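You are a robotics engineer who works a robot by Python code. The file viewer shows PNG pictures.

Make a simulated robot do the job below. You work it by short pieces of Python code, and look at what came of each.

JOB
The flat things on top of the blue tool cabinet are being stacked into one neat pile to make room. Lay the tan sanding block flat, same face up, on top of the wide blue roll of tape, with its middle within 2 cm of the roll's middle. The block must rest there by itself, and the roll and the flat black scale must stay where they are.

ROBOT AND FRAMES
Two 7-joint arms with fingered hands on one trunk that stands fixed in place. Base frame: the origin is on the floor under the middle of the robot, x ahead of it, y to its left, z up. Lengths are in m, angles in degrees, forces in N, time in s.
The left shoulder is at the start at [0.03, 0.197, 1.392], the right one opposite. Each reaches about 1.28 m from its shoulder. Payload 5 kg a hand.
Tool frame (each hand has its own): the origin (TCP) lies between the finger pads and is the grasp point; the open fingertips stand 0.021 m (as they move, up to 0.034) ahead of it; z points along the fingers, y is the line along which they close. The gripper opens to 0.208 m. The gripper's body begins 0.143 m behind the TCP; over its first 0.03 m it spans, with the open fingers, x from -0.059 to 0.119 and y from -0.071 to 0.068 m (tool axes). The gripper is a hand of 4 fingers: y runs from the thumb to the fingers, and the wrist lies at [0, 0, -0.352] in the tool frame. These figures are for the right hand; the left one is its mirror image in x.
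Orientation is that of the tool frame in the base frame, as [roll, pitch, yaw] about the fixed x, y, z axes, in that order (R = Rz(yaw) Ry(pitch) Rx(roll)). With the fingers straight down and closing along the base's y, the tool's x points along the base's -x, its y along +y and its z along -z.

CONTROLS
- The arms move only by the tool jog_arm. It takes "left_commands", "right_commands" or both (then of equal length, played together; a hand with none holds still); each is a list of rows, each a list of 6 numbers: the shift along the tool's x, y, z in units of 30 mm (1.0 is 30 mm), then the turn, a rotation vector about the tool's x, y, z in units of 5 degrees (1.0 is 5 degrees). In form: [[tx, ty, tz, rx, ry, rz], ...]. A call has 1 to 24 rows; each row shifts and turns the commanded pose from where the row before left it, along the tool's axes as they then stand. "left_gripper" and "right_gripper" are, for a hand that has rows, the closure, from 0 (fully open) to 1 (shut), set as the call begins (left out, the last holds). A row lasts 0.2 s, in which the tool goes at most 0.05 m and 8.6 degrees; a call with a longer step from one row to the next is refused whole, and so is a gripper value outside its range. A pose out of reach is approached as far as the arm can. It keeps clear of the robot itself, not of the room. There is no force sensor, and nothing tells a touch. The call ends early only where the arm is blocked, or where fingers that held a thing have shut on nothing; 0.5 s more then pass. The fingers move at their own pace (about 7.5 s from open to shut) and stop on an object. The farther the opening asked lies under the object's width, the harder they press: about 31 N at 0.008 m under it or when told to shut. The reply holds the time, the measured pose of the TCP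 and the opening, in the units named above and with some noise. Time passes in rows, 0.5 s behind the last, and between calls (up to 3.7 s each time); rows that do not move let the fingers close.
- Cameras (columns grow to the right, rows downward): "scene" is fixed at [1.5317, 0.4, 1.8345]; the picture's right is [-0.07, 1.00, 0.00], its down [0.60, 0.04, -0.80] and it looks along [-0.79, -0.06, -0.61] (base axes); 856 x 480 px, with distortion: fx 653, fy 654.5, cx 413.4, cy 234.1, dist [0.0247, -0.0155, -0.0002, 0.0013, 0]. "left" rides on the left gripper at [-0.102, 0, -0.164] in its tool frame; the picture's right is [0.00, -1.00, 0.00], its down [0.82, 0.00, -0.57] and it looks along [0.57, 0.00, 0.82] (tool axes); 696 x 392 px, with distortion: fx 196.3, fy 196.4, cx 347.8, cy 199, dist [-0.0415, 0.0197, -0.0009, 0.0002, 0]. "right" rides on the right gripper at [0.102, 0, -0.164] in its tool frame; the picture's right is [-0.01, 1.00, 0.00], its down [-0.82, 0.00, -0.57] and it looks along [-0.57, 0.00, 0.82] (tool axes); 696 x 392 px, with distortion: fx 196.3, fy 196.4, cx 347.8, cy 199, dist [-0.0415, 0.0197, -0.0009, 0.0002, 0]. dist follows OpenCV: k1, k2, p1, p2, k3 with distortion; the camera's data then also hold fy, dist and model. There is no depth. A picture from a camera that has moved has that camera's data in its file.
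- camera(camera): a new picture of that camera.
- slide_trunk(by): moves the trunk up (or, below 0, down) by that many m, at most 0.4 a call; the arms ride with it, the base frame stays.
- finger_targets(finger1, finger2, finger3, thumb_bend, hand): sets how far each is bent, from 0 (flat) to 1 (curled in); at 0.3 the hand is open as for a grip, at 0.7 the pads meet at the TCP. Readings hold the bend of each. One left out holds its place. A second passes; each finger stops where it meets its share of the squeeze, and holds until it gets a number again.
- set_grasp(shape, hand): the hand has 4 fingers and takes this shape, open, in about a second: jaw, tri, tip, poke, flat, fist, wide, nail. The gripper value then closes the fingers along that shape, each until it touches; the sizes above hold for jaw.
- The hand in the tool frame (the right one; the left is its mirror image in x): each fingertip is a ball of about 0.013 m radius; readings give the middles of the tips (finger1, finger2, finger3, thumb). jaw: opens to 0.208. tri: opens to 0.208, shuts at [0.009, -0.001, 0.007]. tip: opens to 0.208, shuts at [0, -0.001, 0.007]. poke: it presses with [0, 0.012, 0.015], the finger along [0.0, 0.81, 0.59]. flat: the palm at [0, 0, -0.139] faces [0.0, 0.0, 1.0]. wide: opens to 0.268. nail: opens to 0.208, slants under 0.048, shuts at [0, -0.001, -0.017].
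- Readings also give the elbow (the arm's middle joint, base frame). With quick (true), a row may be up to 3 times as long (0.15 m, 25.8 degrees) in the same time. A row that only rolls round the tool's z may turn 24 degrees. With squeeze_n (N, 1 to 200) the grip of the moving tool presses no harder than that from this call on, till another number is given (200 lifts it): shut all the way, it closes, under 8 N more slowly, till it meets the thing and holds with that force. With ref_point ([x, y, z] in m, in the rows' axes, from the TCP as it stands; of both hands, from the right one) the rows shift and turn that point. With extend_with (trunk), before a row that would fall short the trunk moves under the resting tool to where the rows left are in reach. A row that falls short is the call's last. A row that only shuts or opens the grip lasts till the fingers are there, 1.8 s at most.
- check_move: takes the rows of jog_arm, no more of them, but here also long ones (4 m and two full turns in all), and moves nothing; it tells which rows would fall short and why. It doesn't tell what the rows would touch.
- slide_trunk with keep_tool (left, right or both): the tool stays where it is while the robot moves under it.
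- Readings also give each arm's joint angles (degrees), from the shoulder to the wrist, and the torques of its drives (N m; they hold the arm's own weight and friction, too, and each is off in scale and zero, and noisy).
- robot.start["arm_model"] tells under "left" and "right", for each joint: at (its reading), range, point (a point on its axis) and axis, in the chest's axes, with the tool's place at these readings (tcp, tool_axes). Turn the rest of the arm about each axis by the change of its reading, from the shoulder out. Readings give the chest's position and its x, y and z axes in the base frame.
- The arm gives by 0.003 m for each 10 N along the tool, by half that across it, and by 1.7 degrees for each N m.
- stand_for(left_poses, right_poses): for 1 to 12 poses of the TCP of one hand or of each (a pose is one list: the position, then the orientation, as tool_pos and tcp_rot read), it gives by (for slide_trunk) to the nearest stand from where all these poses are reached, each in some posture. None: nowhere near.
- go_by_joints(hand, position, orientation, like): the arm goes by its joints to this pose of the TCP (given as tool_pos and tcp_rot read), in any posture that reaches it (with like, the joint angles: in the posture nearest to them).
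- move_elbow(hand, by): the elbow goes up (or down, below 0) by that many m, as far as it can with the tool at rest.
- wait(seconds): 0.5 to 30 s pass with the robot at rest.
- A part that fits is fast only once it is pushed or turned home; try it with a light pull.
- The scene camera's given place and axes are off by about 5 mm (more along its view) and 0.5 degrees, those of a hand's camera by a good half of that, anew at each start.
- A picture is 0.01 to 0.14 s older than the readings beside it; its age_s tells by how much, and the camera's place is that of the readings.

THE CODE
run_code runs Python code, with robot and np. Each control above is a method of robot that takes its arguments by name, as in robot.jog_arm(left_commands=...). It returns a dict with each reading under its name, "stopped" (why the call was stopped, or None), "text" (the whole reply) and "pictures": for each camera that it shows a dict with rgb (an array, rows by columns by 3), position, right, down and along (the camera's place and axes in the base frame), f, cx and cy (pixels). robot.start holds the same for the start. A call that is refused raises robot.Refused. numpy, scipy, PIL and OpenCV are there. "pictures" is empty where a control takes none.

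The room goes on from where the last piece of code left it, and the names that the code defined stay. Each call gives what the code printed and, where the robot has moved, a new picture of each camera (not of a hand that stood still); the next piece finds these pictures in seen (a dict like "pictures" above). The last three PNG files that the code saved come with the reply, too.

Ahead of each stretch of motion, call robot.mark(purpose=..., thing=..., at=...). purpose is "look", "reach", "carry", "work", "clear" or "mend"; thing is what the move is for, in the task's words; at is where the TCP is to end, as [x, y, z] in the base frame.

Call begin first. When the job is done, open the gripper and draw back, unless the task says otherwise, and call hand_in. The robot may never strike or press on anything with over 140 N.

Request:
begin()

```text
The code runs in /workdir/runs/start0.
clock: 0.0
left_tool_pos: [0.4752, 0.6226, 1.1732]
left_tcp_rot: [-180.0, 0.1, -180.0]
left_grip_width: 0.2077
left_shape: jaw
left_bend: [0.3, 0.3, 0.3, 0.3]
left_fingertips: [[-0.0371, 0.1163, 0.0085], [0.0001, 0.1175, 0.0083], [0.0372, 0.1178, 0.0083], [0.0003, -0.1198, 0.0054]]
left_joint angles: [15.7, 15.3, -27.0, 105.5, -10.9, 47.8, 55.3]
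left_joint torques: [-10.25, -34.47, 3.21, -15.72, -0.35, 0.02, 0.16]
left_elbow: [0.1801, 0.4131, 1.7947]
right_tool_pos: [0.7205, 0.0088, 1.2528]
right_tcp_rot: [-180.0, 0.0, -180.0]
right_grip_width: 0.208
right_shape: jaw
right_bend: [0.3, 0.3, 0.3, 0.3]
right_fingertips: [[0.0367, 0.1163, 0.009], [0.0, 0.1163, 0.0095], [-0.0368, 0.1155, 0.0092], [-0.0001, -0.1177, 0.0064]]
right_joint angles: [-23.8, 40.1, -4.1, 82.9, -17.8, 65.2, -60.8]
right_joint torques: [-15.87, -42.65, 8.09, -19.39, -0.11, 0.02, -0.01]
right_elbow: [0.3444, -0.1857, 1.7548]
trunk travel left (down, up): [-0.245, 0.245]
chest position: [0.006, 0.003, 1.3914]
chest axes: [[1.0, -0.0002, -0.0036], [0.0002, 1.0, -0.0021], [0.0036, 0.0021, 1.0]]
at 0 s; pictures: scene, right, left
```

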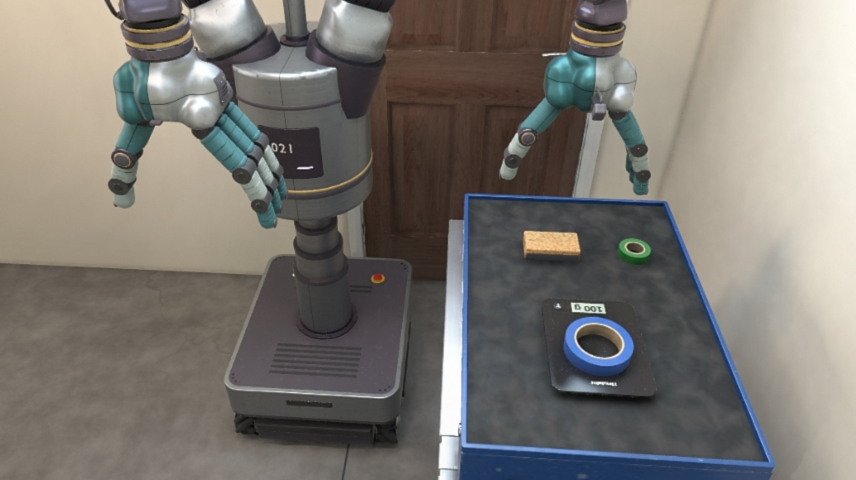

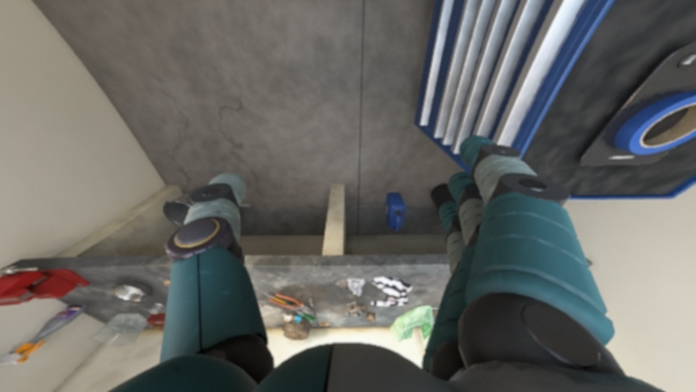

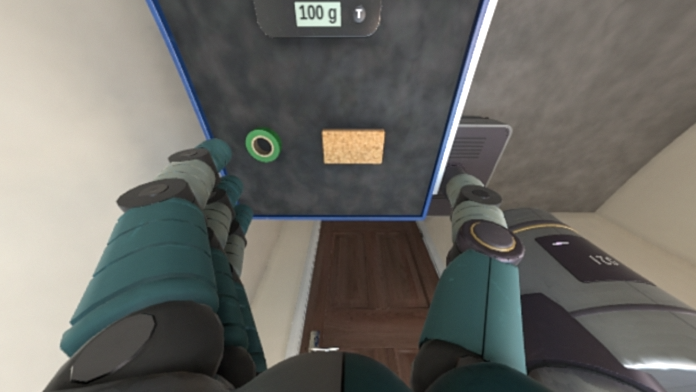

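```python
import cv2
from PIL import Image
S=robot.start
print(S.keys())
for k,p in S['pictures'].items():
    print(k,{a:(b if a!='rgb' else b.shape) for a,b in p.items()})
print(S['arm_model'])
P0=S['pictures']
def crop(p,x0,y0,x1,y1,s,name):
    im=Image.fromarray(p['rgb'][y0:y1,x0:x1]).resize(((x1-x0)*s,(y1-y0)*s),Image.BICUBIC); im.save(name)
crop(P0['scene'],500,210,680,290,6,'a.png')
crop(P0['scene'],520,280,680,410,6,'b.png')
crop(P0['left'],230,0,410,180,6,'c.png')
```

```text
dict_keys(['stopped', 'text', 'clock', 'left_tool_pos', 'left_tcp_rot', 'left_grip_width', 'left_shape', 'left_bend', 'left_fingertips', 'left_joint angles', 'left_joint torques', 'left_elbow', 'right_tool_pos', 'right_tcp_rot', 'right_grip_width', 'right_shape', 'right_bend', 'right_fingertips', 'right_joint angles', 'right_joint torques', 'right_elbow', 'trunk travel left (down, up)', 'chest position', 'chest axes', 'pictures', 'arm_model'])
scene {'position': array([1.5317, 0.4   , 1.8345]), 'right': array([-0.0714,  0.9974,  0.    ]), 'down': array([ 0.605 ,  0.0433, -0.795 ]), 'along': array([-0.793 , -0.0568, -0.6066]), 'f': 653.0, 'cx': 413.4, 'cy': 234.1, 'fy': 654.5, 'dist': array([ 0.0247, -0.0155, -0.0002,  0.0013,  0.    ]), 'model': 'radial', 'age_s': 0.027, 'rgb': (480, 856, 3)}
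right {'position': array([0.6186, 0.0099, 1.4167]), 'right': array([ 0.0027,  1.    , -0.0018]), 'down': array([ 0.8211, -0.0013,  0.5708]), 'along': array([ 0.5708, -0.003 , -0.8211]), 'f': 196.3, 'cx': 347.8, 'cy': 199.0, 'fy': 196.4, 'dist': array([-0.0415,  0.0197, -0.0009,  0.0002,  0.    ]), 'model': 'radial', 'age_s': 0.043, 'rgb': (392, 696, 3)}
left {'position': array([0.58  , 0.6238, 1.3372]), 'right': array([ 4.1e-03, -1.0e+00, -7.0e-04]), 'down': array([-0.8198, -0.0038,  0.5726]), 'along': array([-0.5726, -0.0018, -0.8198]), 'f': 196.3, 'cx': 347.8, 'cy': 199.0, 'fy': 196.4, 'dist': array([-0.0415,  0.0197, -0.0009,  0.0002,  0.    ]), 'model': 'radial', 'age_s': 0.05, 'rgb': (392, 696, 3)}
{'left': {'at': [15.69, 15.31, -27.03, 105.47, -10.87, 47.82, 55.28], 'range': [[-129.0, 129.0], [-84.0, 118.0], [-147.0, 147.0], [2.0, 147.0], [-164.0, 164.0], [-115.0, 115.0], [-172.0, 172.0]], 'point': [[0.0256, 0.1333, -0.1651], [0.025, 0.194, 0.0022], [0.061, 0.2508, 0.129], [0.1755, 0.4071, 0.4055], [0.2807, 0.4898, 0.3429], [0.4649, 0.6171, 0.1428], [0.4654, 0.6173, 0.0728]], 'axis': [[-0.0034, 0.341, 0.9401], [-0.2692, 0.9051, -0.3292], [-0.251, -0.396, -0.8833], [-0.6623, 0.7357, -0.1416], [-0.6134, -0.4239, 0.6663], [-0.5693, 0.8221, -0.0011], [-0.0063, -0.0031, 1.0]], 'slides': [False, False, False, False, False, False, False], 'tcp': [0.4672, 0.6182, -0.2093], 'tool_axes': [[-1.0, 0.0004, -0.0063], [0.0004, 1.0, 0.0031], [0.0063, 0.0031, -1.0]]}, 'right': {'at': [-23.82, 40.14, -4.05, 82.94, -17.82, 65.16, -60.77], 'range': [[-129.0, 129.0], [-84.0, 118.0], [-147.0, 147.0], [2.0, 147.0], [-164.0, 164.0], [-115.0, 115.0], [-172.0, 172.0]], 'point': [[0.0256, -0.1384, -0.1657], [0.025, -0.1997, 0.0014], [0.1092, -0.2025, 0.1176], [0.3371, -0.1895, 0.3664], [0.4707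, -0.13, 0.3453], [0.7093, 0.0035, 0.221], [0.7097, 0.0037, 0.151]], 'axis': [[0.0034, 0.3448, -0.9387], [-0.405, 0.8587, 0.314], [0.5869, -0.0192, 0.8095], [-0.3544, 0.8928, 0.2782], [0.7946, 0.4443, -0.4137], [-0.4883, 0.8727, -0.0004], [0.0063, 0.003, -1.0]], 'slides': [False, False, False, False, False, False, False], 'tcp': [0.7115, 0.0045, -0.1311], 'tool_axes': [[-1.0, 0.0001, -0.0063], [0.0001, 1.0, 0.003], [0.0063, 0.003, -1.0]]}}
at 0 s; pictures: a.png, b.png, c.png
```

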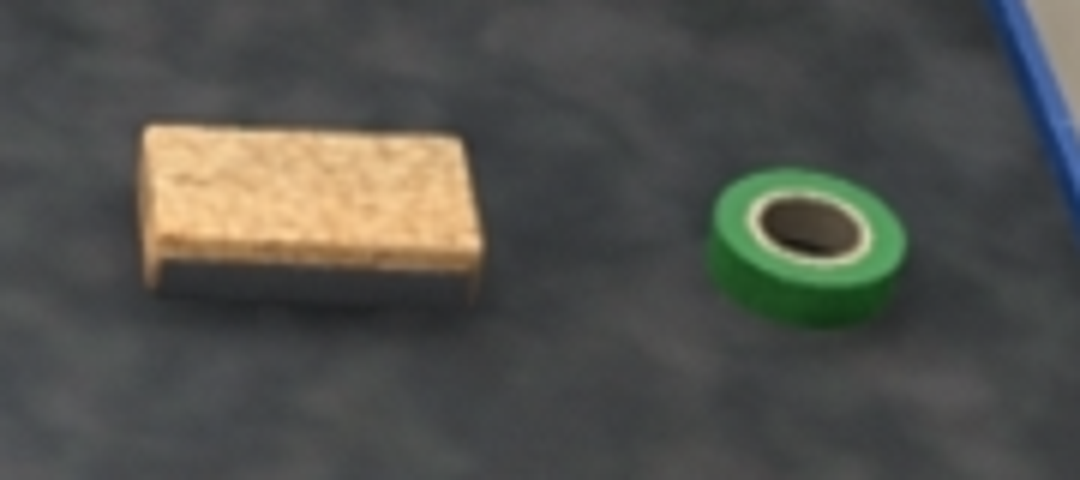

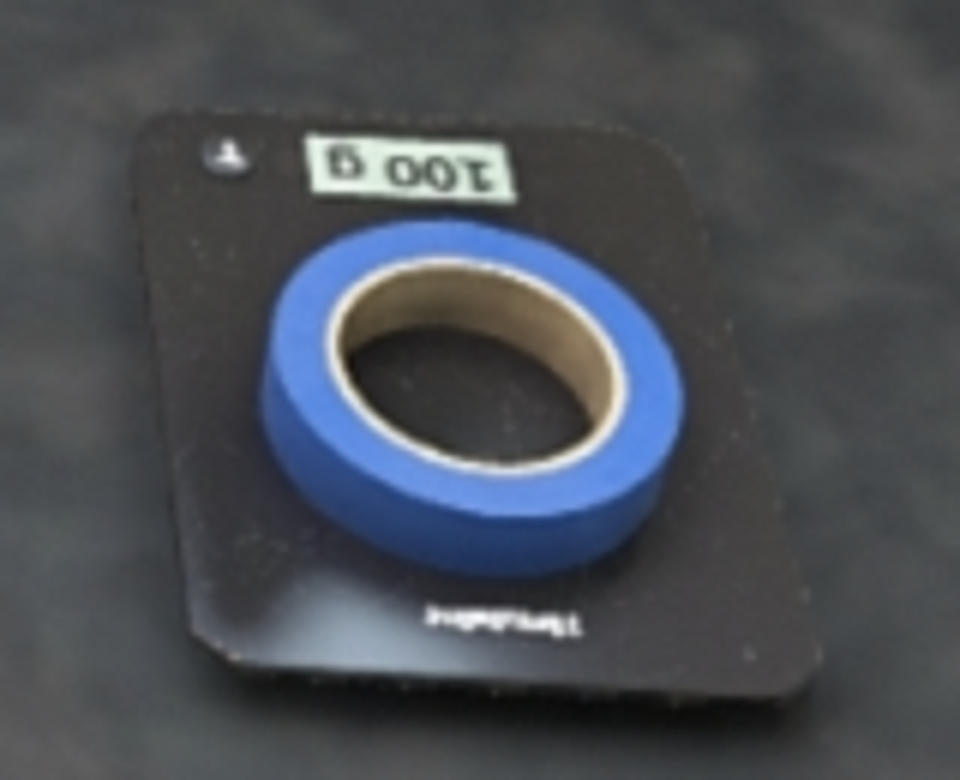

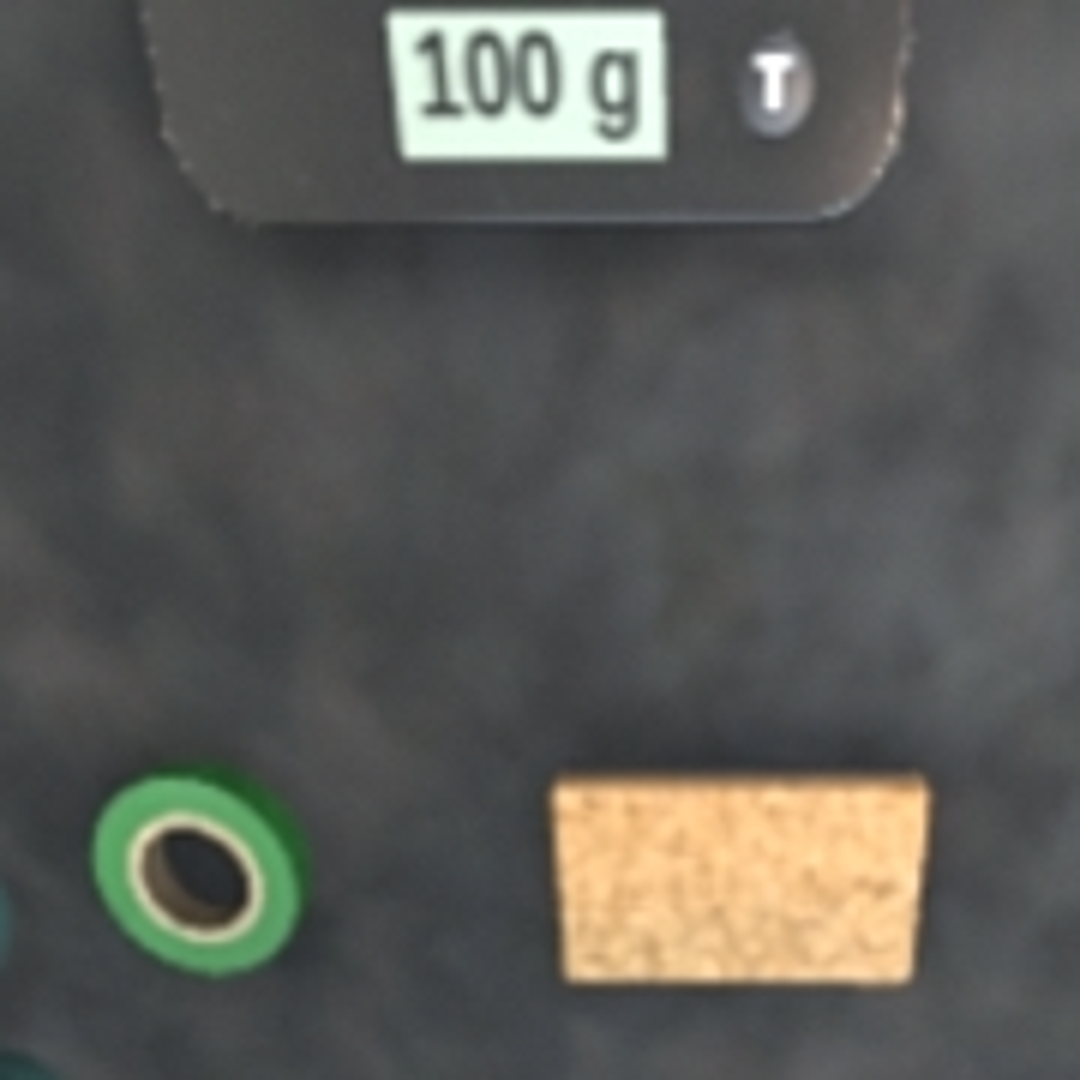

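```python
def ray(p,u,v):
    K=np.array([[p['f'],0,p['cx']],[0,p.get('fy',p['f']),p['cy']],[0,0,1]])
    xy=cv2.undistortPointsIter(np.array([[[u,v]]],float),K,np.array(p['dist'],float),None,None,(3,100,1e-10))[0,0]
    d=xy[0]*np.array(p['right'])+xy[1]*np.array(p['down'])+np.array(p['along'])
    return np.array(p['position']),d/np.linalg.norm(d)
def tri(*rs):
    A=np.zeros((3,3));b=np.zeros(3)
    for o,d in rs:
        M=np.eye(3)-np.outer(d,d);A+=M;b+=M@o
    x=np.linalg.solve(A,b)
    return x,[round(float(np.linalg.norm(np.cross(x-o,d))),4) for o,d in rs]
def onz(r,z):
    o,d=r;return o+d*(z-o[2])/d[2]
def proj(p,X):
    X=np.atleast_2d(np.array(X,float))-p['position']
    c=np.stack([X@p['right'],X@p['down'],X@p['along']],1)
    K=np.array([[p['f'],0,p['cx']],[0,p.get('fy',p['f']),p['cy']],[0,0,1]])
    return cv2.projectPoints(c,np.zeros(3),np.zeros(3),K,np.array(p['dist'],float))[0][:,0]
def cp(x0,y0,s,X,Y): return x0+(X+.5)/s-.5,y0+(Y+.5)/s-.5
np.set_printoptions(precision=4,suppress=True)
sc,lf,rt=P0['scene'],P0['left'],P0['right']
A=lambda X,Y:ray(sc,*cp(500,210,6,X,Y))
B=lambda X,Y:ray(sc,*cp(520,280,6,X,Y))
C=lambda X,Y:ray(lf,*cp(230,0,6,X,Y))
for n,a,c in [('blk -x -y',A(145,125),C(912,982)),('blk -x +y',A(464,137),C(566,981)),('blk +x +y',A(485,247),C(553,790)),('blk +x -y',A(155,238),C(931,790)),
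 ('green',A(812,227),C(196,876)),('disp',B(305,134),C(667,159)),('disp',B(506,144),C(404,159)),('disp',B(517,203),C(386,11)),('disp',B(311,192),C(664,12)),('T',B(228,154),C(774,82))]:
    print(n,*tri(a,c))
print('corner',tri(ray(sc,466,195),ray(lf,426,219)))
print('corner +x-y',tri(ray(sc,463,445),ray(rt,478,200)))
crop(P0['right'],556,30,696,210,6,'a.png')
crop(P0['scene'],430,180,790,480,3,'b.png')
```

```text
blk -x -y [0.427  0.557  1.0084] [0.0054, 0.0054]
blk -x +y [0.4326 0.663  1.0162] [0.0028, 0.0028]
blk +x +y [0.4871 0.6636 1.0116] [0.0027, 0.0027]
blk +x -y [0.4839 0.5571 1.0042] [0.0049, 0.0049]
green [0.4614 0.7733 1.0062] [0.0006, 0.0006]
disp [0.6211 0.6307 0.9951] [0.003, 0.003]
disp [0.6212 0.6904 0.9958] [0.0016, 0.0016]
disp [0.6449 0.6907 0.9936] [0.002, 0.002]
disp [0.6447 0.6305 0.993 ] [0.0035, 0.0035]
T [0.6333 0.6066 0.996 ] [0.0039, 0.0039]
corner (array([0.2736, 0.4341, 0.9871]), [0.0048, 0.0048])
corner +x-y (array([0.9359, 0.4121, 0.9589]), [0.0252, 0.0252])
at 0 s; pictures: a.png, b.png
```

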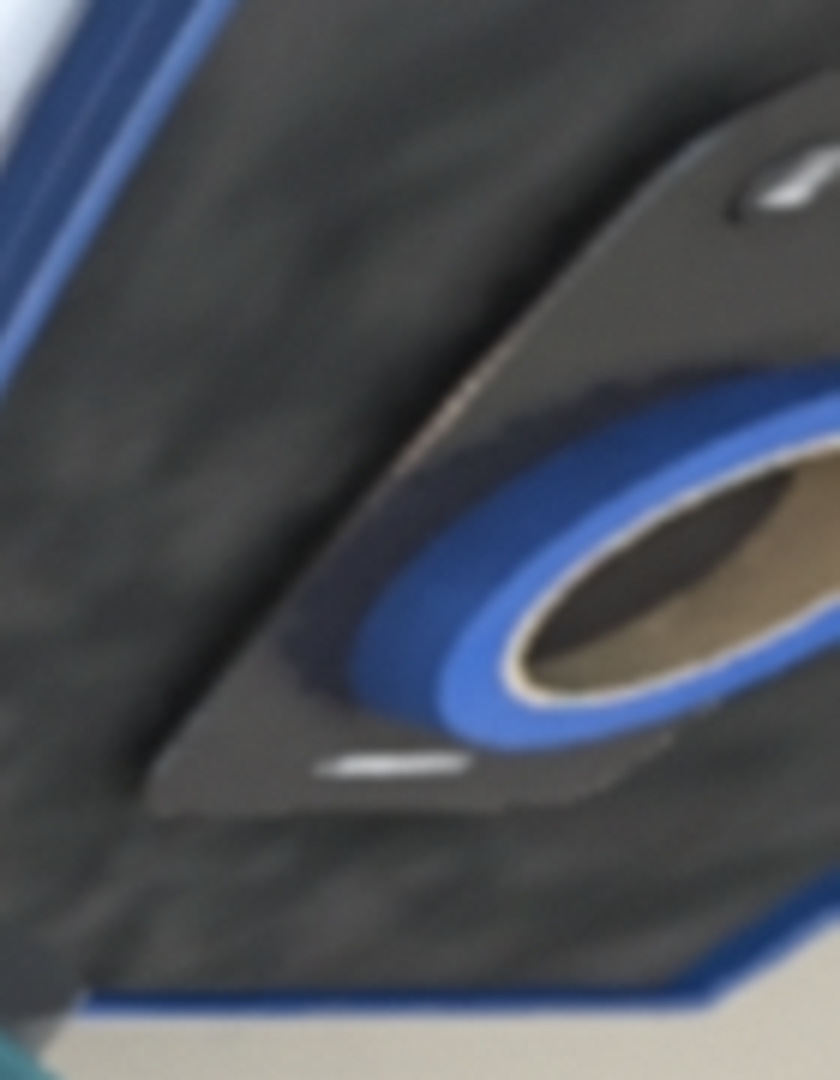

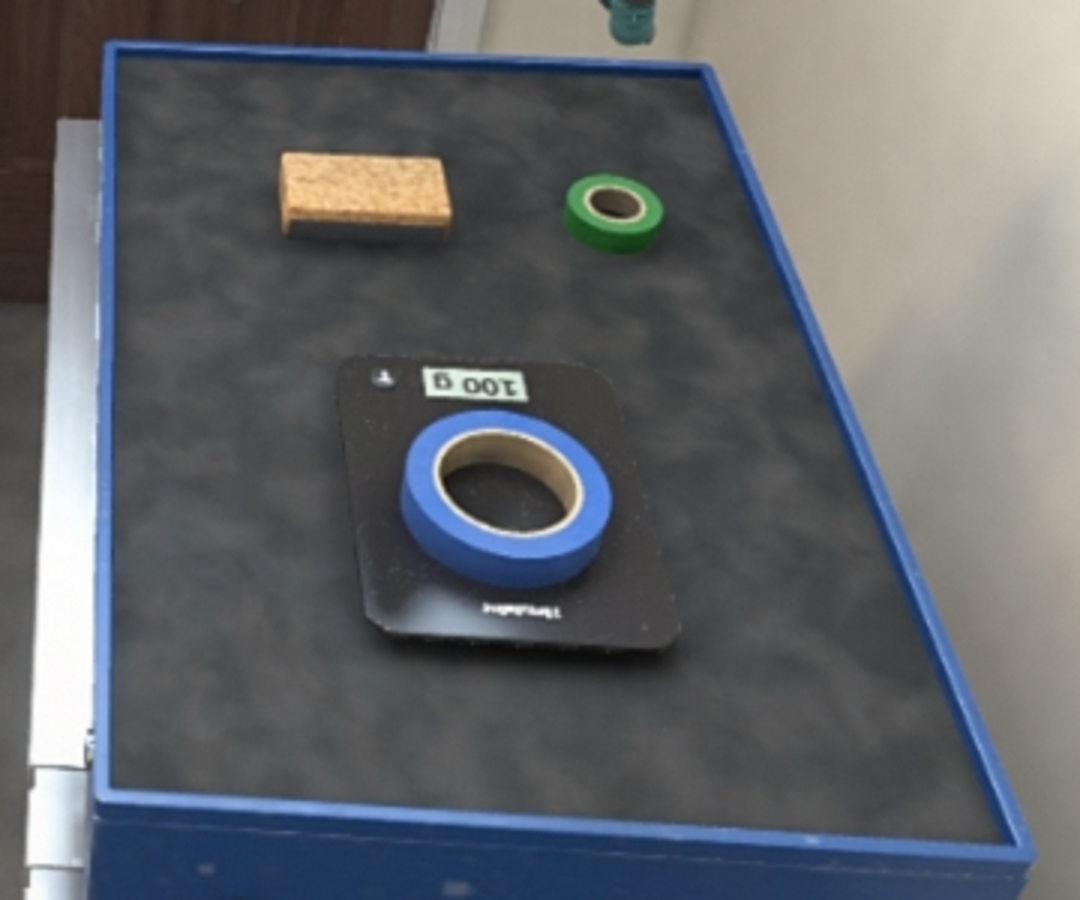

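```python
from scipy.spatial.transform import Rotation as Rot
def avg(cam,n=6):
    ps=[robot.camera(camera=cam)['pictures'][cam] for _ in range(n)]
    p=dict(ps[0]); p['rgb']=np.mean([q['rgb'].astype(float) for q in ps],0).round().astype(np.uint8)
    for k in('position','right','down','along'): p[k]=np.mean([q[k] for q in ps],0)
    return p
sc0,lf0,rt0=avg('scene'),avg('left'),avg('right')
print(lf0['position'],lf0['along'],lf0['right'])
def Rm(rpy): return Rot.from_euler('xyz',rpy,degrees=True)
def rows_from(p0,R0,poses):
    out=[];p=np.array(p0,float);R=R0
    for q,Q in poses:
        out.append([float(v) for v in np.r_[R.inv().apply(np.array(q)-p)/0.03,(R.inv()*Q).as_rotvec(degrees=True)/5]]);p=np.array(q);R=Q
    return out
def ease(n,a=0.25):
    t=(np.arange(n)+.5)/n; v=np.minimum(1,np.minimum(t,1-t)/a); return np.cumsum(v)/v.sum()
def line(p0,R0,p1,R1,n):
    rv=(R0.inv()*R1).as_rotvec()
    return [(np.array(p0)+(np.array(p1)-np.array(p0))*s,R0*Rot.from_rotvec(rv*s)) for s in ease(n)]
p0=np.array(S['left_tool_pos']);R0=Rm(S['left_tcp_rot'])
Rg=Rm([180,0,90]);print(Rg.as_matrix())
rows=rows_from(p0,R0,line(p0,R0,[0.457,0.612,1.09],Rg,16)+[([0.457,0.612,1.01],Rg),([0.457,0.612,1.09],Rg),([0.72,0.66,1.09],Rg),([0.72,0.66,1.05],Rg),([0.72,0.66,1.2],Rg)])
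print(robot.check_move(left_commands=rows)['text'])
crop(sc0,480,110,680,220,5,'a.png')
crop(sc0,90,140,310,240,5,'b.png')
crop(lf0,130,0,520,240,3,'c.png')
```

```text
[0.58   0.6238 1.3372] [-0.5726 -0.0018 -0.8198] [ 0.0041 -1.     -0.0007]
[[ 0.  1.  0.]
 [ 1. -0. -0.]
 [ 0.  0. -1.]]
every row is in reach
left fingertips at the last pose, as now bent (base frame): [[0.836, 0.622, 1.194], [0.836, 0.659, 1.194], [0.836, 0.696, 1.194], [0.599, 0.659, 1.196]]
at 0 s; pictures: scene, a.png, b.png, c.png
```

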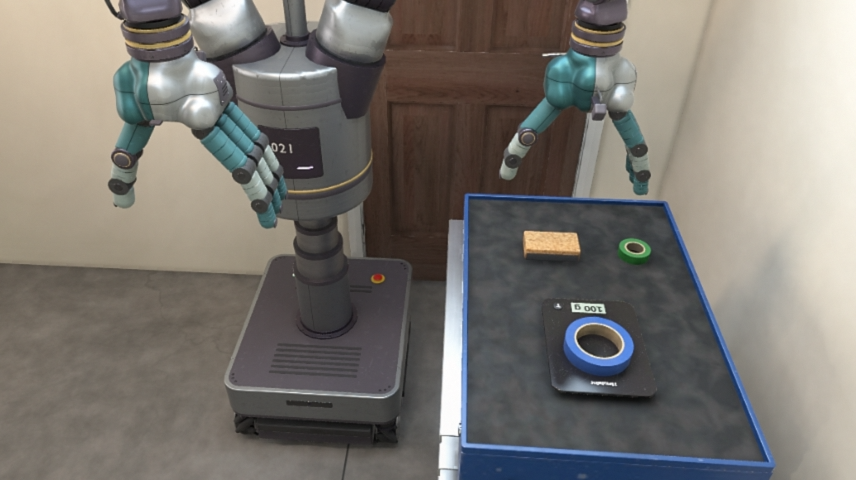

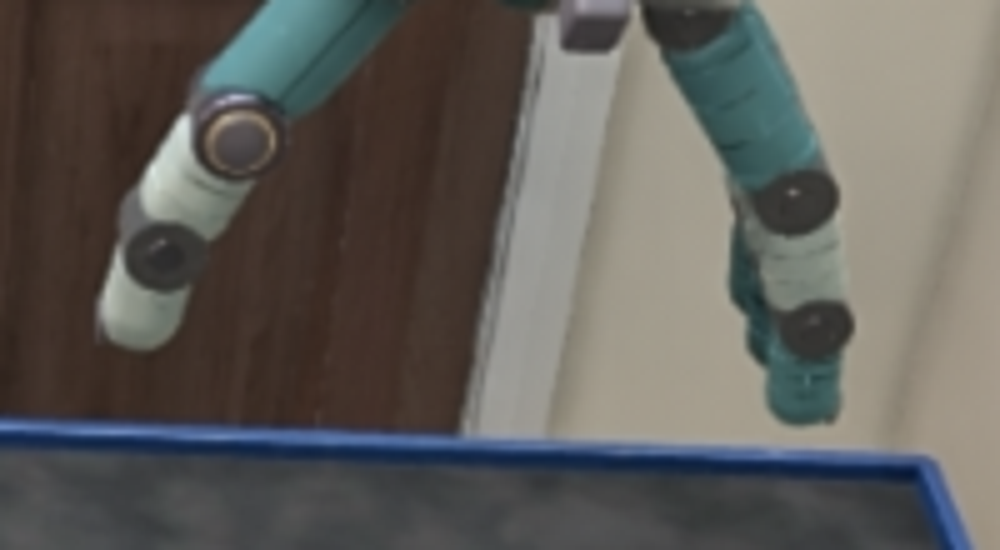

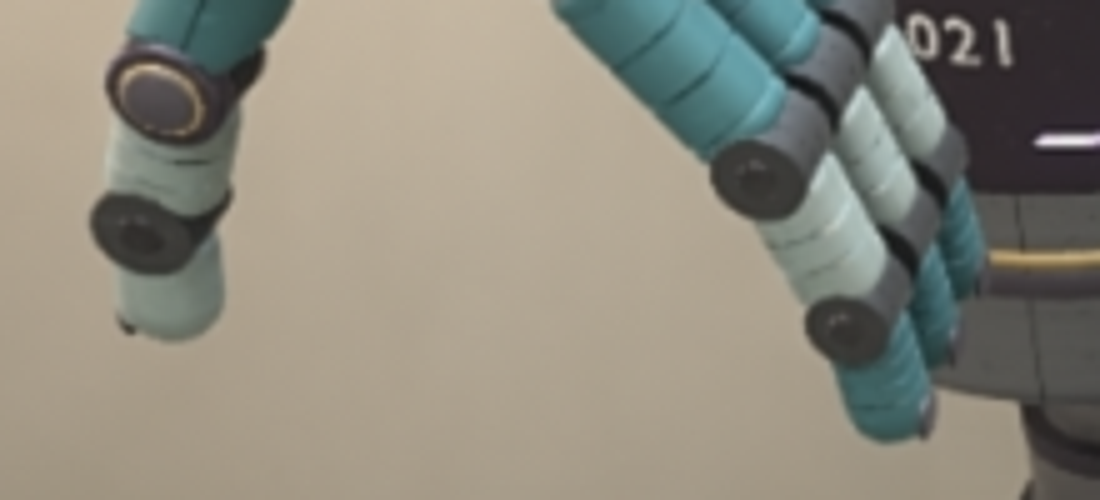

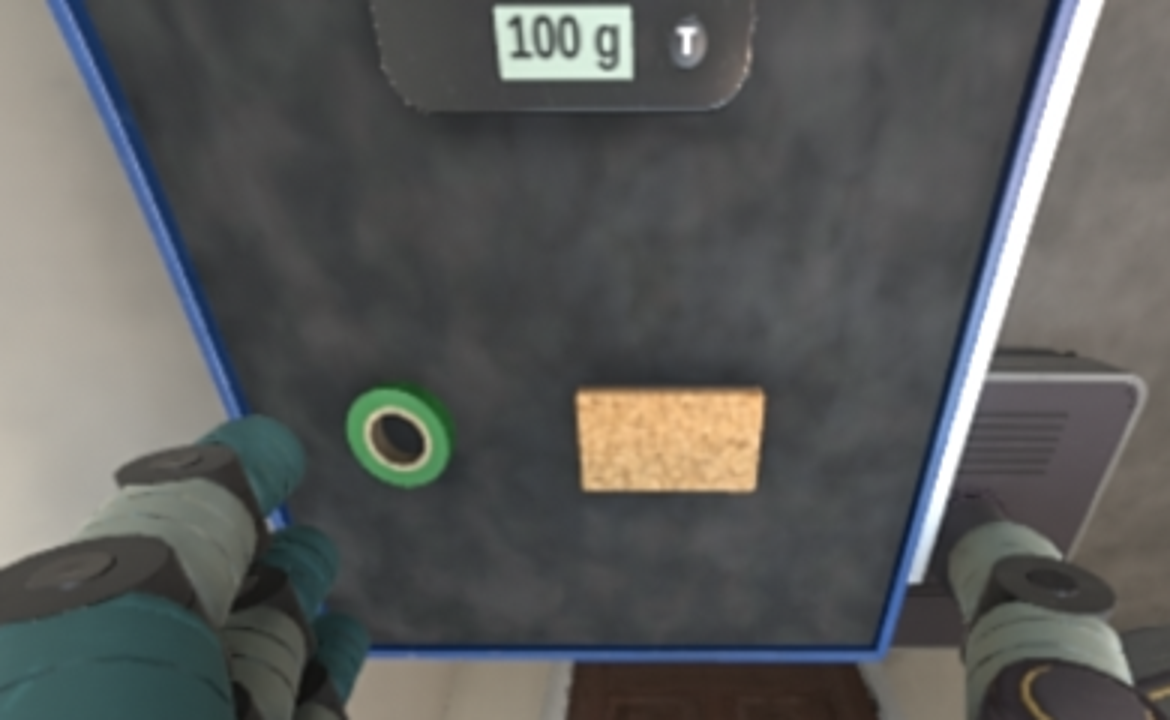

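```python
for h in('left','right'):
    T=np.array(S[h+'_tool_pos'])+Rm(S[h+'_tcp_rot']).apply(S[h+'_fingertips'])
    uv=proj(sc0,T)
    print(h,(uv+.5-([480,110] if h=='left' else [90,140]))*5)
    if h=='left': print('own',(proj(lf0,T)+.5-[130,0])*3)
tgt=[0.457,0.612,1.085]
robot.mark(purpose='reach',thing='tan sanding block',at=tgt)
r=robot.jog_arm(left_commands=rows_from(p0,R0,line(p0,R0,tgt,Rg,16)),left_gripper=0.52)
print(r['text'])
```

```text
left [[796.1969 431.6408]
 [779.4785 375.726 ]
 [761.098  322.9271]
 [140.0636 345.1326]]
own [[ 283.3316  457.3239]
 [ 317.5458  560.351 ]
 [ 348.2174  643.5975]
 [1007.2249  567.9733]]
right [[952.6437 299.9907]
 [925.3511 367.8215]
 [893.409  437.564 ]
 [188.9516 328.6267]]
clock: 4.4
left_tool_pos: [0.4563, 0.61, 1.0882]
left_tcp_rot: [-179.6, 0.1, 90.4]
left_grip_width: 0.0998
left_shape: jaw
left_bend: [0.51, 0.51, 0.51, 0.51]
left_fingertips: [[-0.0374, 0.0617, 0.0093], [0.0005, 0.0621, 0.0077], [0.0371, 0.0624, 0.0086], [0.0, -0.0665, 0.0058]]
left_joint angles: [32.1, 18.9, -10.7, 111.1, -18.6, 38.4, -28.1]
left_joint torques: [-10.65, -38.78, 4.28, -13.48, -0.2, -0.15, 0.15]
left_elbow: [0.1914, 0.4495, 1.7685]
right_tool_pos: [0.7203, 0.0089, 1.2525]
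right_tcp_rot: [-180.0, 0.0, -180.0]
right_grip_width: 0.208
right_shape: jaw
right_bend: [0.3, 0.3, 0.3, 0.3]
right_fingertips: [[0.0367, 0.1163, 0.009], [0.0, 0.1163, 0.0095], [-0.0368, 0.1155, 0.0092], [-0.0001, -0.1177, 0.0064]]
right_joint angles: [-23.8, 40.2, -4.1, 82.9, -17.8, 65.2, -60.7]
right_joint torques: [-15.81, -42.83, 8.4, -19.88, 0.04, 0.08, 0.05]
right_elbow: [0.3442, -0.1868, 1.7519]
left joints allow a turn about the tool's z of: [160.0, -270.0]
trunk travel left (down, up): [-0.245, 0.245]
chest position: [0.0059, 0.0028, 1.3914]
chest axes: [[1.0, 0.0, -0.0035], [0.0, 1.0, -0.002], [0.0035, 0.002, 1.0]]
at 4 s; pictures: scene, left
```

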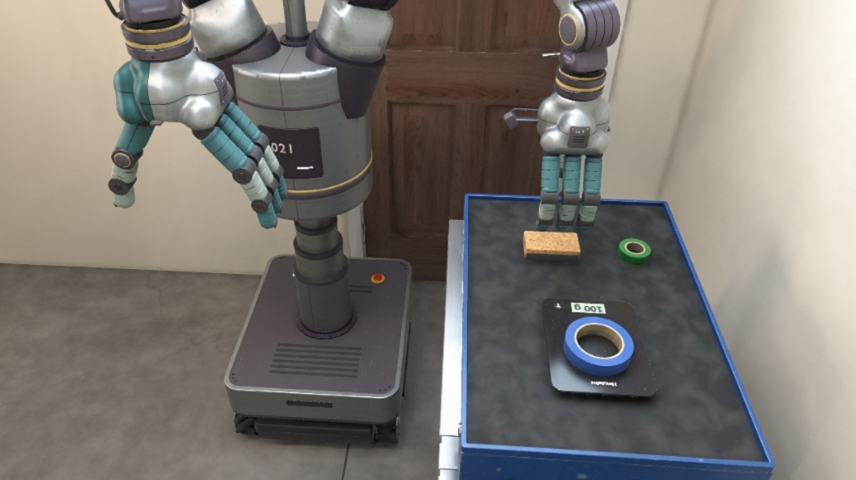

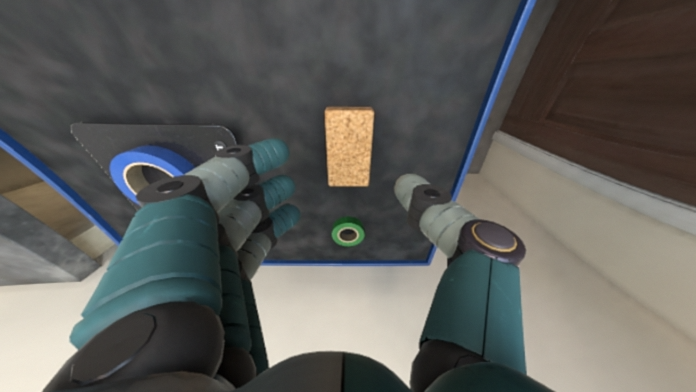

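```python
sc1,lf1=avg('scene'),avg('left')
r1=robot.camera(camera='left');print({k:r1.get(k) for k in('left_tool_pos','left_tcp_rot','left_fingertips','left_grip_width')})
print(lf1['position'],lf1['along'],lf1['right'])
crop(lf1,290,95,410,260,7,'a.png')
crop(lf1,60,110,250,220,6,'b.png')
crop(sc1,510,195,620,270,10,'c.png')
```

```text
{'left_tool_pos': None, 'left_tcp_rot': None, 'left_fingertips': None, 'left_grip_width': None}
[0.4588 0.51   1.2538] [-0.011   0.5688 -0.8224] [-0.9999 -0.01    0.0063]
at 4 s; pictures: a.png, b.png, c.png
```

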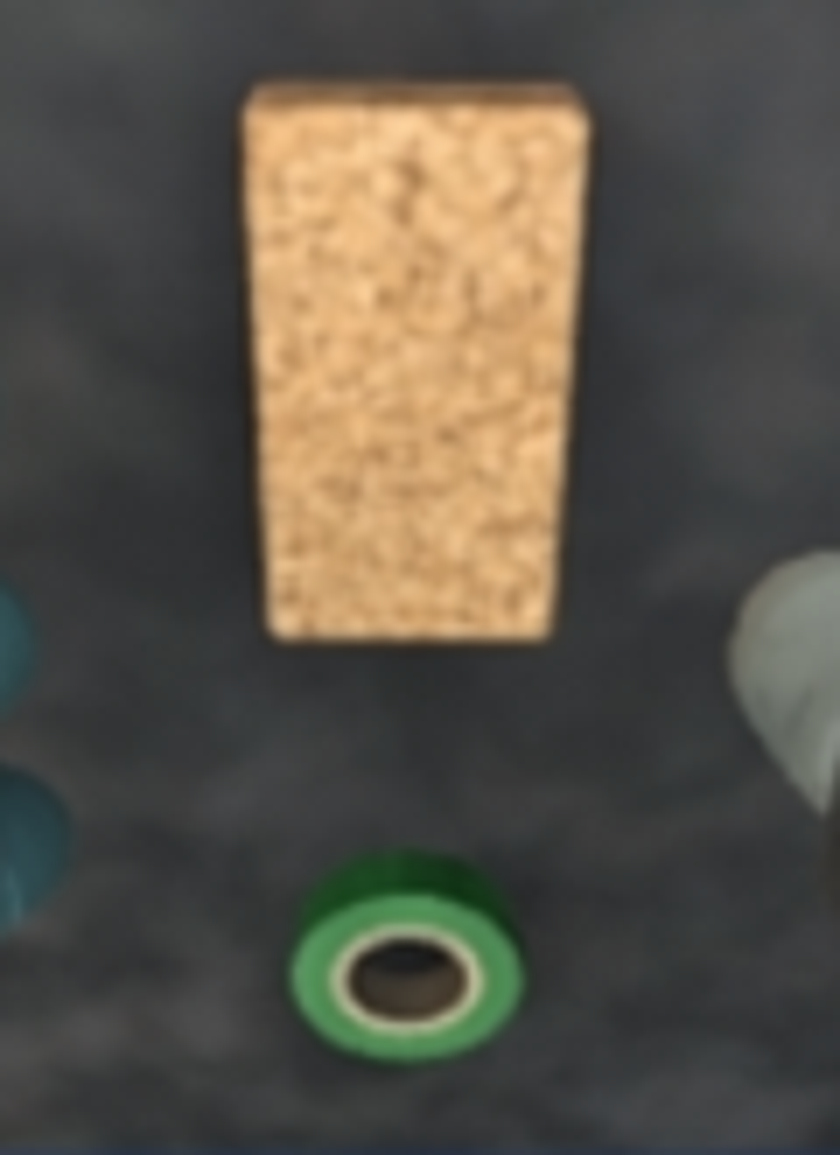

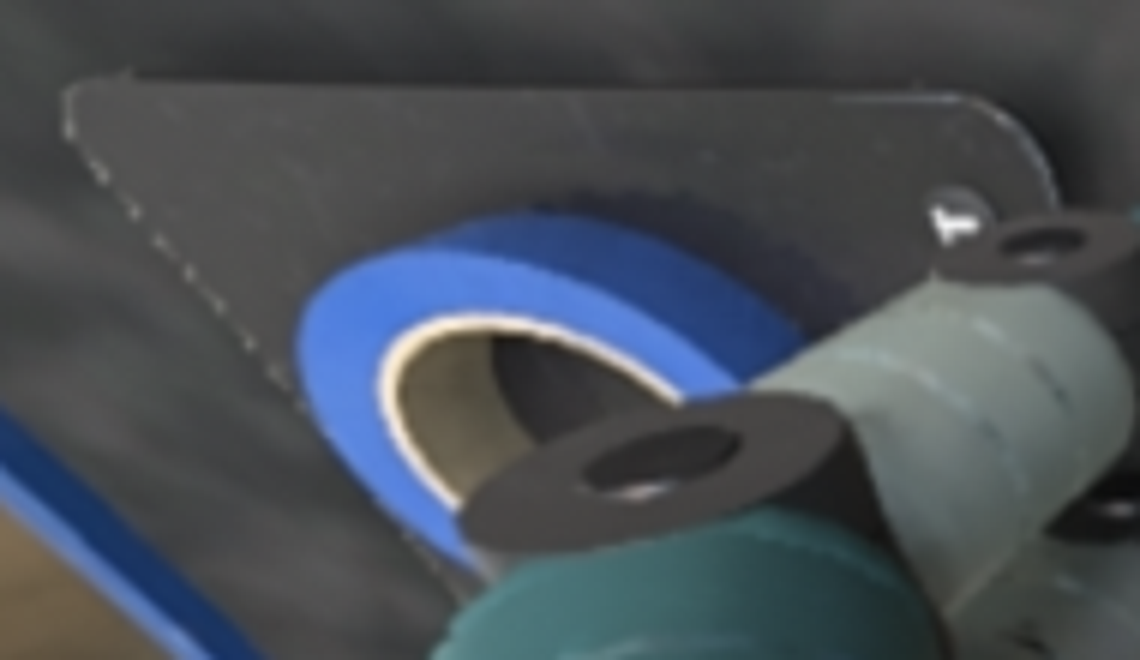

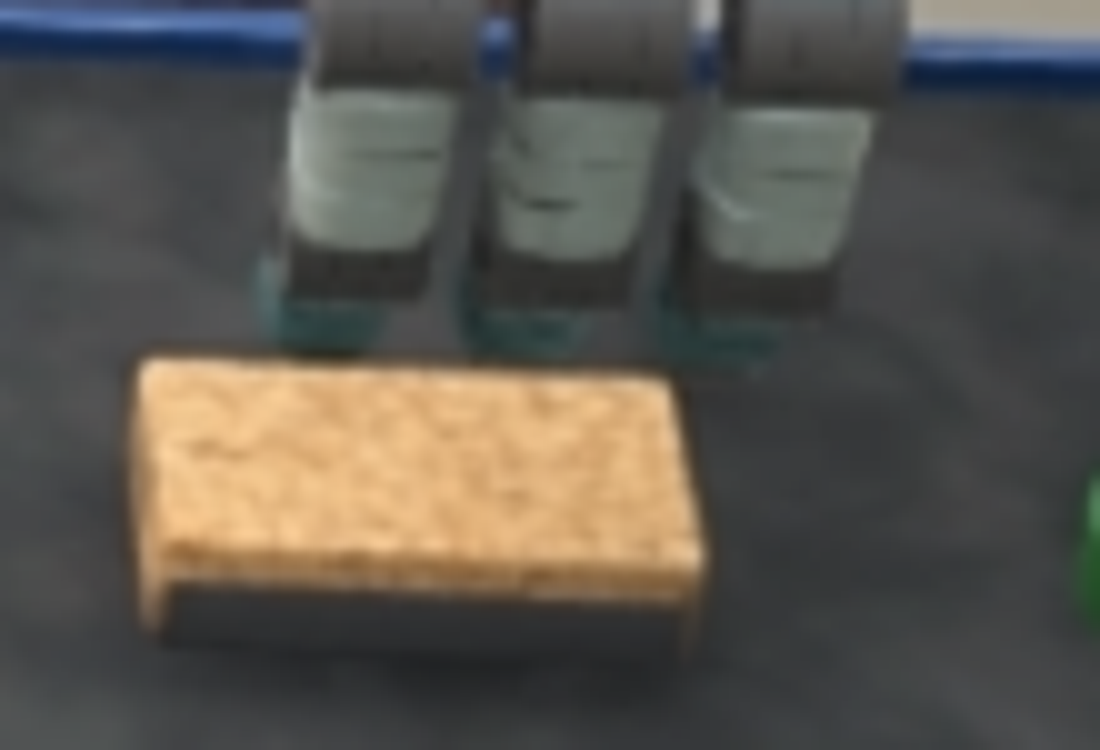

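```python
from scipy.optimize import least_squares
from scipy.ndimage import map_coordinates
def corr(p,d):
    q=dict(p);M=np.stack([p['right'],p['down'],p['along']],1)
    M2=M@Rot.from_rotvec(d[3:6]).as_matrix()
    q['position']=p['position']+M@d[:3];q['right'],q['down'],q['along']=M2.T
    return q
def tips(r,h): return np.array(r[h+'_tool_pos'])+Rm(r[h+'_tcp_rot']).apply(r[h+'_fingertips'])
def cps(x0,y0,s,L): return np.array([cp(x0,y0,s,*a) for a in L])
def ridge(p,pts,c):
    g=p['rgb'][...,0].astype(float);out=[]
    for a in pts:
        n=(a-c)/np.linalg.norm(a-c);t=np.linspace(-2,2,41)
        v=map_coordinates(g,[a[1]+t*n[1],a[0]+t*n[0]],order=3);out.append(a+n*t[v.argmax()])
    return np.array(out)
ring_s=ridge(sc0,cps(520,280,6,[(335,340),(355,290),(400,265),(450,260),(510,272),(570,305),(610,350),(620,400),(595,445),(550,466),(490,470),(420,450),(360,400)]),np.array(cp(520,280,6,478,365)))
ring_l=ridge(lf1,cps(60,110,6,[(450,500),(410,450),(388,395),(400,352),(440,327),(500,322),(570,338),(620,362),(670,395)]),np.array(cp(60,110,6,540,430)))
ring_r=ridge(rt0,cps(556,30,6,[(820,440),(720,485),(620,550),(540,620),(514,670),(540,700),(600,702),(700,675),(800,620)]),np.array(cp(556,30,6,700,580)))
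blk_s=cps(510,195,10,[(142,358),(668,378),(706,562),(156,545),(146,637),(692,660)])
blk_0=cps(230,0,6,[(913,982),(565,981),(552,790),(932,790)])
blk_1=cps(290,95,7,[(592,106),(553,643),(268,642),(243,104),(256,82),(576,84)])
def bpts(b):
    x,y,a,W,L,z,h=b;R=Rot.from_euler('z',a)
    return np.array([x,y,z])+R.apply([[-W/2,-L/2,0],[-W/2,L/2,0],[W/2,L/2,0],[W/2,-L/2,0],[W/2,-L/2,-h],[W/2,L/2,-h],[-W/2,-L/2,-h],[-W/2,L/2,-h]])
disp_s=cps(520,280,6,[(305,134),(506,144),(517,203),(311,192),(228,154)]);disp_0=cps(230,0,6,[(667,159),(404,159),(386,11),(664,12),(774,80)])
ra=r
def unpack(x):
    return corr(sc0,x[0:6]),corr(lf0,x[6:12]+x[12:18]),corr(lf1,x[6:12]+x[18:24]),corr(rt0,x[24:30])
def res(x):
    s,l0,l1,rr=unpack(x);o=[]
    d=np.pi/180
    o+=[x[0:6]/[.005,.005,.008,.5*d,.5*d,.5*d],x[6:12]/([.003]*3+[.3*d]*3),x[12:18]/([.0005]*3+[.08*d]*3),x[18:24]/([.0005]*3+[.08*d]*3),x[24:30]/([.003]*3+[.3*d]*3)]
    Bp=bpts(x[30:37])
    o+=[(proj(s,Bp[:6])-blk_s).ravel()/.6,(proj(l0,Bp[:4])-blk_0).ravel()/.5,(proj(l1,Bp[[0,1,2,3,4,6]])-blk_1).ravel()/.5]
    g=x[37:40]
    o+=[(proj(s,g)[0]-cp(500,210,6,812,227))/.4,(proj(l0,g)[0]-cp(230,0,6,196,876))/.4,(proj(l1,g)[0]-cp(290,95,7,408,979))/.4]
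    D=np.c_[x[40:50].reshape(5,2),[x[50]]*4+[x[50]+.001]]
    o+=[(proj(s,D)-disp_s).ravel()/.5,(proj(l0,D)-disp_0).ravel()/.5,(proj(l1,D[4])[0]-cp(60,110,6,955,222))/.6]
    c=x[51:55]
    for p,pts,sg in((s,ring_s,.0007),(l1,ring_l,.0008),(rr,ring_r,.0015)):
        o.append(np.array([np.linalg.norm(onz(ray(p,*a),c[2])[:2]-c[:2])-c[3] for a in pts])/sg)
    o+=[(proj(s,tips(S,'left')[[0,3]])-cps(480,110,5,[(804,390),(141,316)])).ravel()/1.5,(proj(s,tips(S,'right')[[2,3]])-cps(90,140,5,[(887,398),(175,295)])).ravel()/1.5]
    o+=[(proj(l0,tips(S,'left'))-cps(130,0,3,[(262,458),(303,562),(337,645),(990,562)])).ravel()/2]
    o+=[(proj(s,tips(ra,'left')[:3])-cps(510,195,10,[(325,288),(525,295),(722,302)])).ravel()/1.5]
    return np.concatenate(o)
x0=np.r_[np.zeros(30),.457,.61,0,.058,.107,1.005,.025,.461,.773,1.0,.621,.63,.621,.69,.645,.69,.645,.63,.633,.607,.995,.72,.66,1.02,.038]
f=least_squares(res,x0,x_scale=1e-3);X=f.x;sd=np.sqrt(np.diag(np.linalg.inv(f.jac.T@f.jac)))
print(f.cost,len(f.fun));print('cam',X[:12],X[24:30]);print('blk',X[30:37],sd[30:37]);print('green',X[37:40],'scale z',X[50]);print('roll',X[51:55],sd[51:55]);print(np.round(f.fun,1))
```

```text
19.276342045848 143
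cam [ 0.0014  0.0008  0.005  -0.0103  0.      0.0014  0.0038 -0.0015  0.0006
  0.0004 -0.0011  0.0022] [ 0.0002  0.0026  0.0005 -0.003  -0.0005  0.0053]
blk [ 0.4515  0.6103 -0.0005  0.062   0.1107  0.9887  0.0251] [0.0007 0.0006 0.0049 0.0006 0.0007 0.0016 0.0012]
green [0.4519 0.7808 0.9788] scale z 0.979623838772361
roll [0.7395 0.6601 1.0037 0.0395] [0.0012 0.001  0.0013 0.0002]
[ 0.3  0.2  0.6 -1.2  0.   0.2  1.3 -0.5  0.2  0.1 -0.2  0.4  0.5  1.
 -0.1 -0.8  0.2 -0.1 -0.3 -1.1  0.1  0.8 -0.3  0.2  0.1  0.9  0.2 -0.6
 -0.1  1.  -0.4 -0.5  0.7 -0.1  0.7  0.4  0.4 -0.8 -0.1 -0.3 -0.1 -0.1
 -0.7  0.8  0.1  0.8 -0.3 -0.9 -0.1 -0.5 -0.4  0.3 -0.8 -0.6  1.2 -0.6
  0.   0.2 -0.2 -0.5 -0.2 -0.4 -0.4  0.9  0.   1.1 -0.7  0.5 -0.2  0.1
 -0.6  0.1  0.1 -0.9  0.7 -0.7  0.3  1.3 -0.2  0.  -0.4  0.   0.  -0.3
  0.5 -0.2  0.4  0.1  0.7 -0.1 -0.1  0.1  0.2  0.4  0.1 -0.1 -0.  -0.2
  0.   0.2  0.5 -0.   0.1 -0.5  0.  -0.   0.1  0.2 -0.2 -0.1 -0.3 -0.4
  0.1  0.3 -0.  -0.2 -0.2  0.1  0.1 -0.  -0.2 -0.9  0.3 -0.4 -1.2 -0.4
  0.5  0.1 -0.3  1.2  0.4  0.4  0.2  0.1  0.2  1.1  1.2 -0.6  0.6 -0.5
  0.3 -0.6  0.7]
at 4 s; pictures: none, as the robot has not moved
```

```python
def cur(r): return np.array(r['left_tool_pos']),Rm(r['left_tcp_rot'])
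p,R=cur(ra)
tgt=[0.4525,0.6103,0.9895]
robot.mark(purpose='reach',thing='tan sanding block',at=tgt)
rb=robot.jog_arm(left_commands=rows_from(p,R,line(p,R,tgt,Rg,9)))
def show(r): print({k:r[k] for k in('stopped','left_tool_pos','left_tcp_rot','left_grip_width','left_bend','left_fingertips','left_joint torques')})
show(rb)
sc2,lf2=avg('scene'),avg('left')
def overlay(p,pts,x0,y0,x1,y1,s,name):
    im=np.array(Image.fromarray(p['rgb'][y0:y1,x0:x1]).resize(((x1-x0)*s,(y1-y0)*s),Image.BICUBIC))
    for u in (proj(p,pts)+.5-[x0,y0])*s-.5: cv2.circle(im,tuple(int(round(v)) for v in u),3,(255,0,0),-1)
    Image.fromarray(im).save(name)
pts=np.r_[bpts(X[30:37]),tips(rb,'left')]
overlay(corr(lf2,X[6:12]),pts,240,90,460,260,5,'a.png')
overlay(corr(sc2,X[:6]),pts,500,200,620,290,9,'b.png')
```

```text
{'stopped': None, 'left_tool_pos': [0.4509, 0.6125, 0.988], 'left_tcp_rot': [-180.0, 0.2, 89.8], 'left_grip_width': 0.0998, 'left_bend': [0.51, 0.51, 0.51, 0.51], 'left_fingertips': [[-0.0374, 0.0617, 0.0093], [0.0005, 0.0621, 0.0077], [0.0371, 0.0624, 0.0086], [0.0, -0.0665, 0.0058]], 'left_joint torques': [-10.89, -42.84, 3.21, -10.11, -0.24, -0.13, 0.11]}
at 7 s; pictures: scene, left, a.png, b.png
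```

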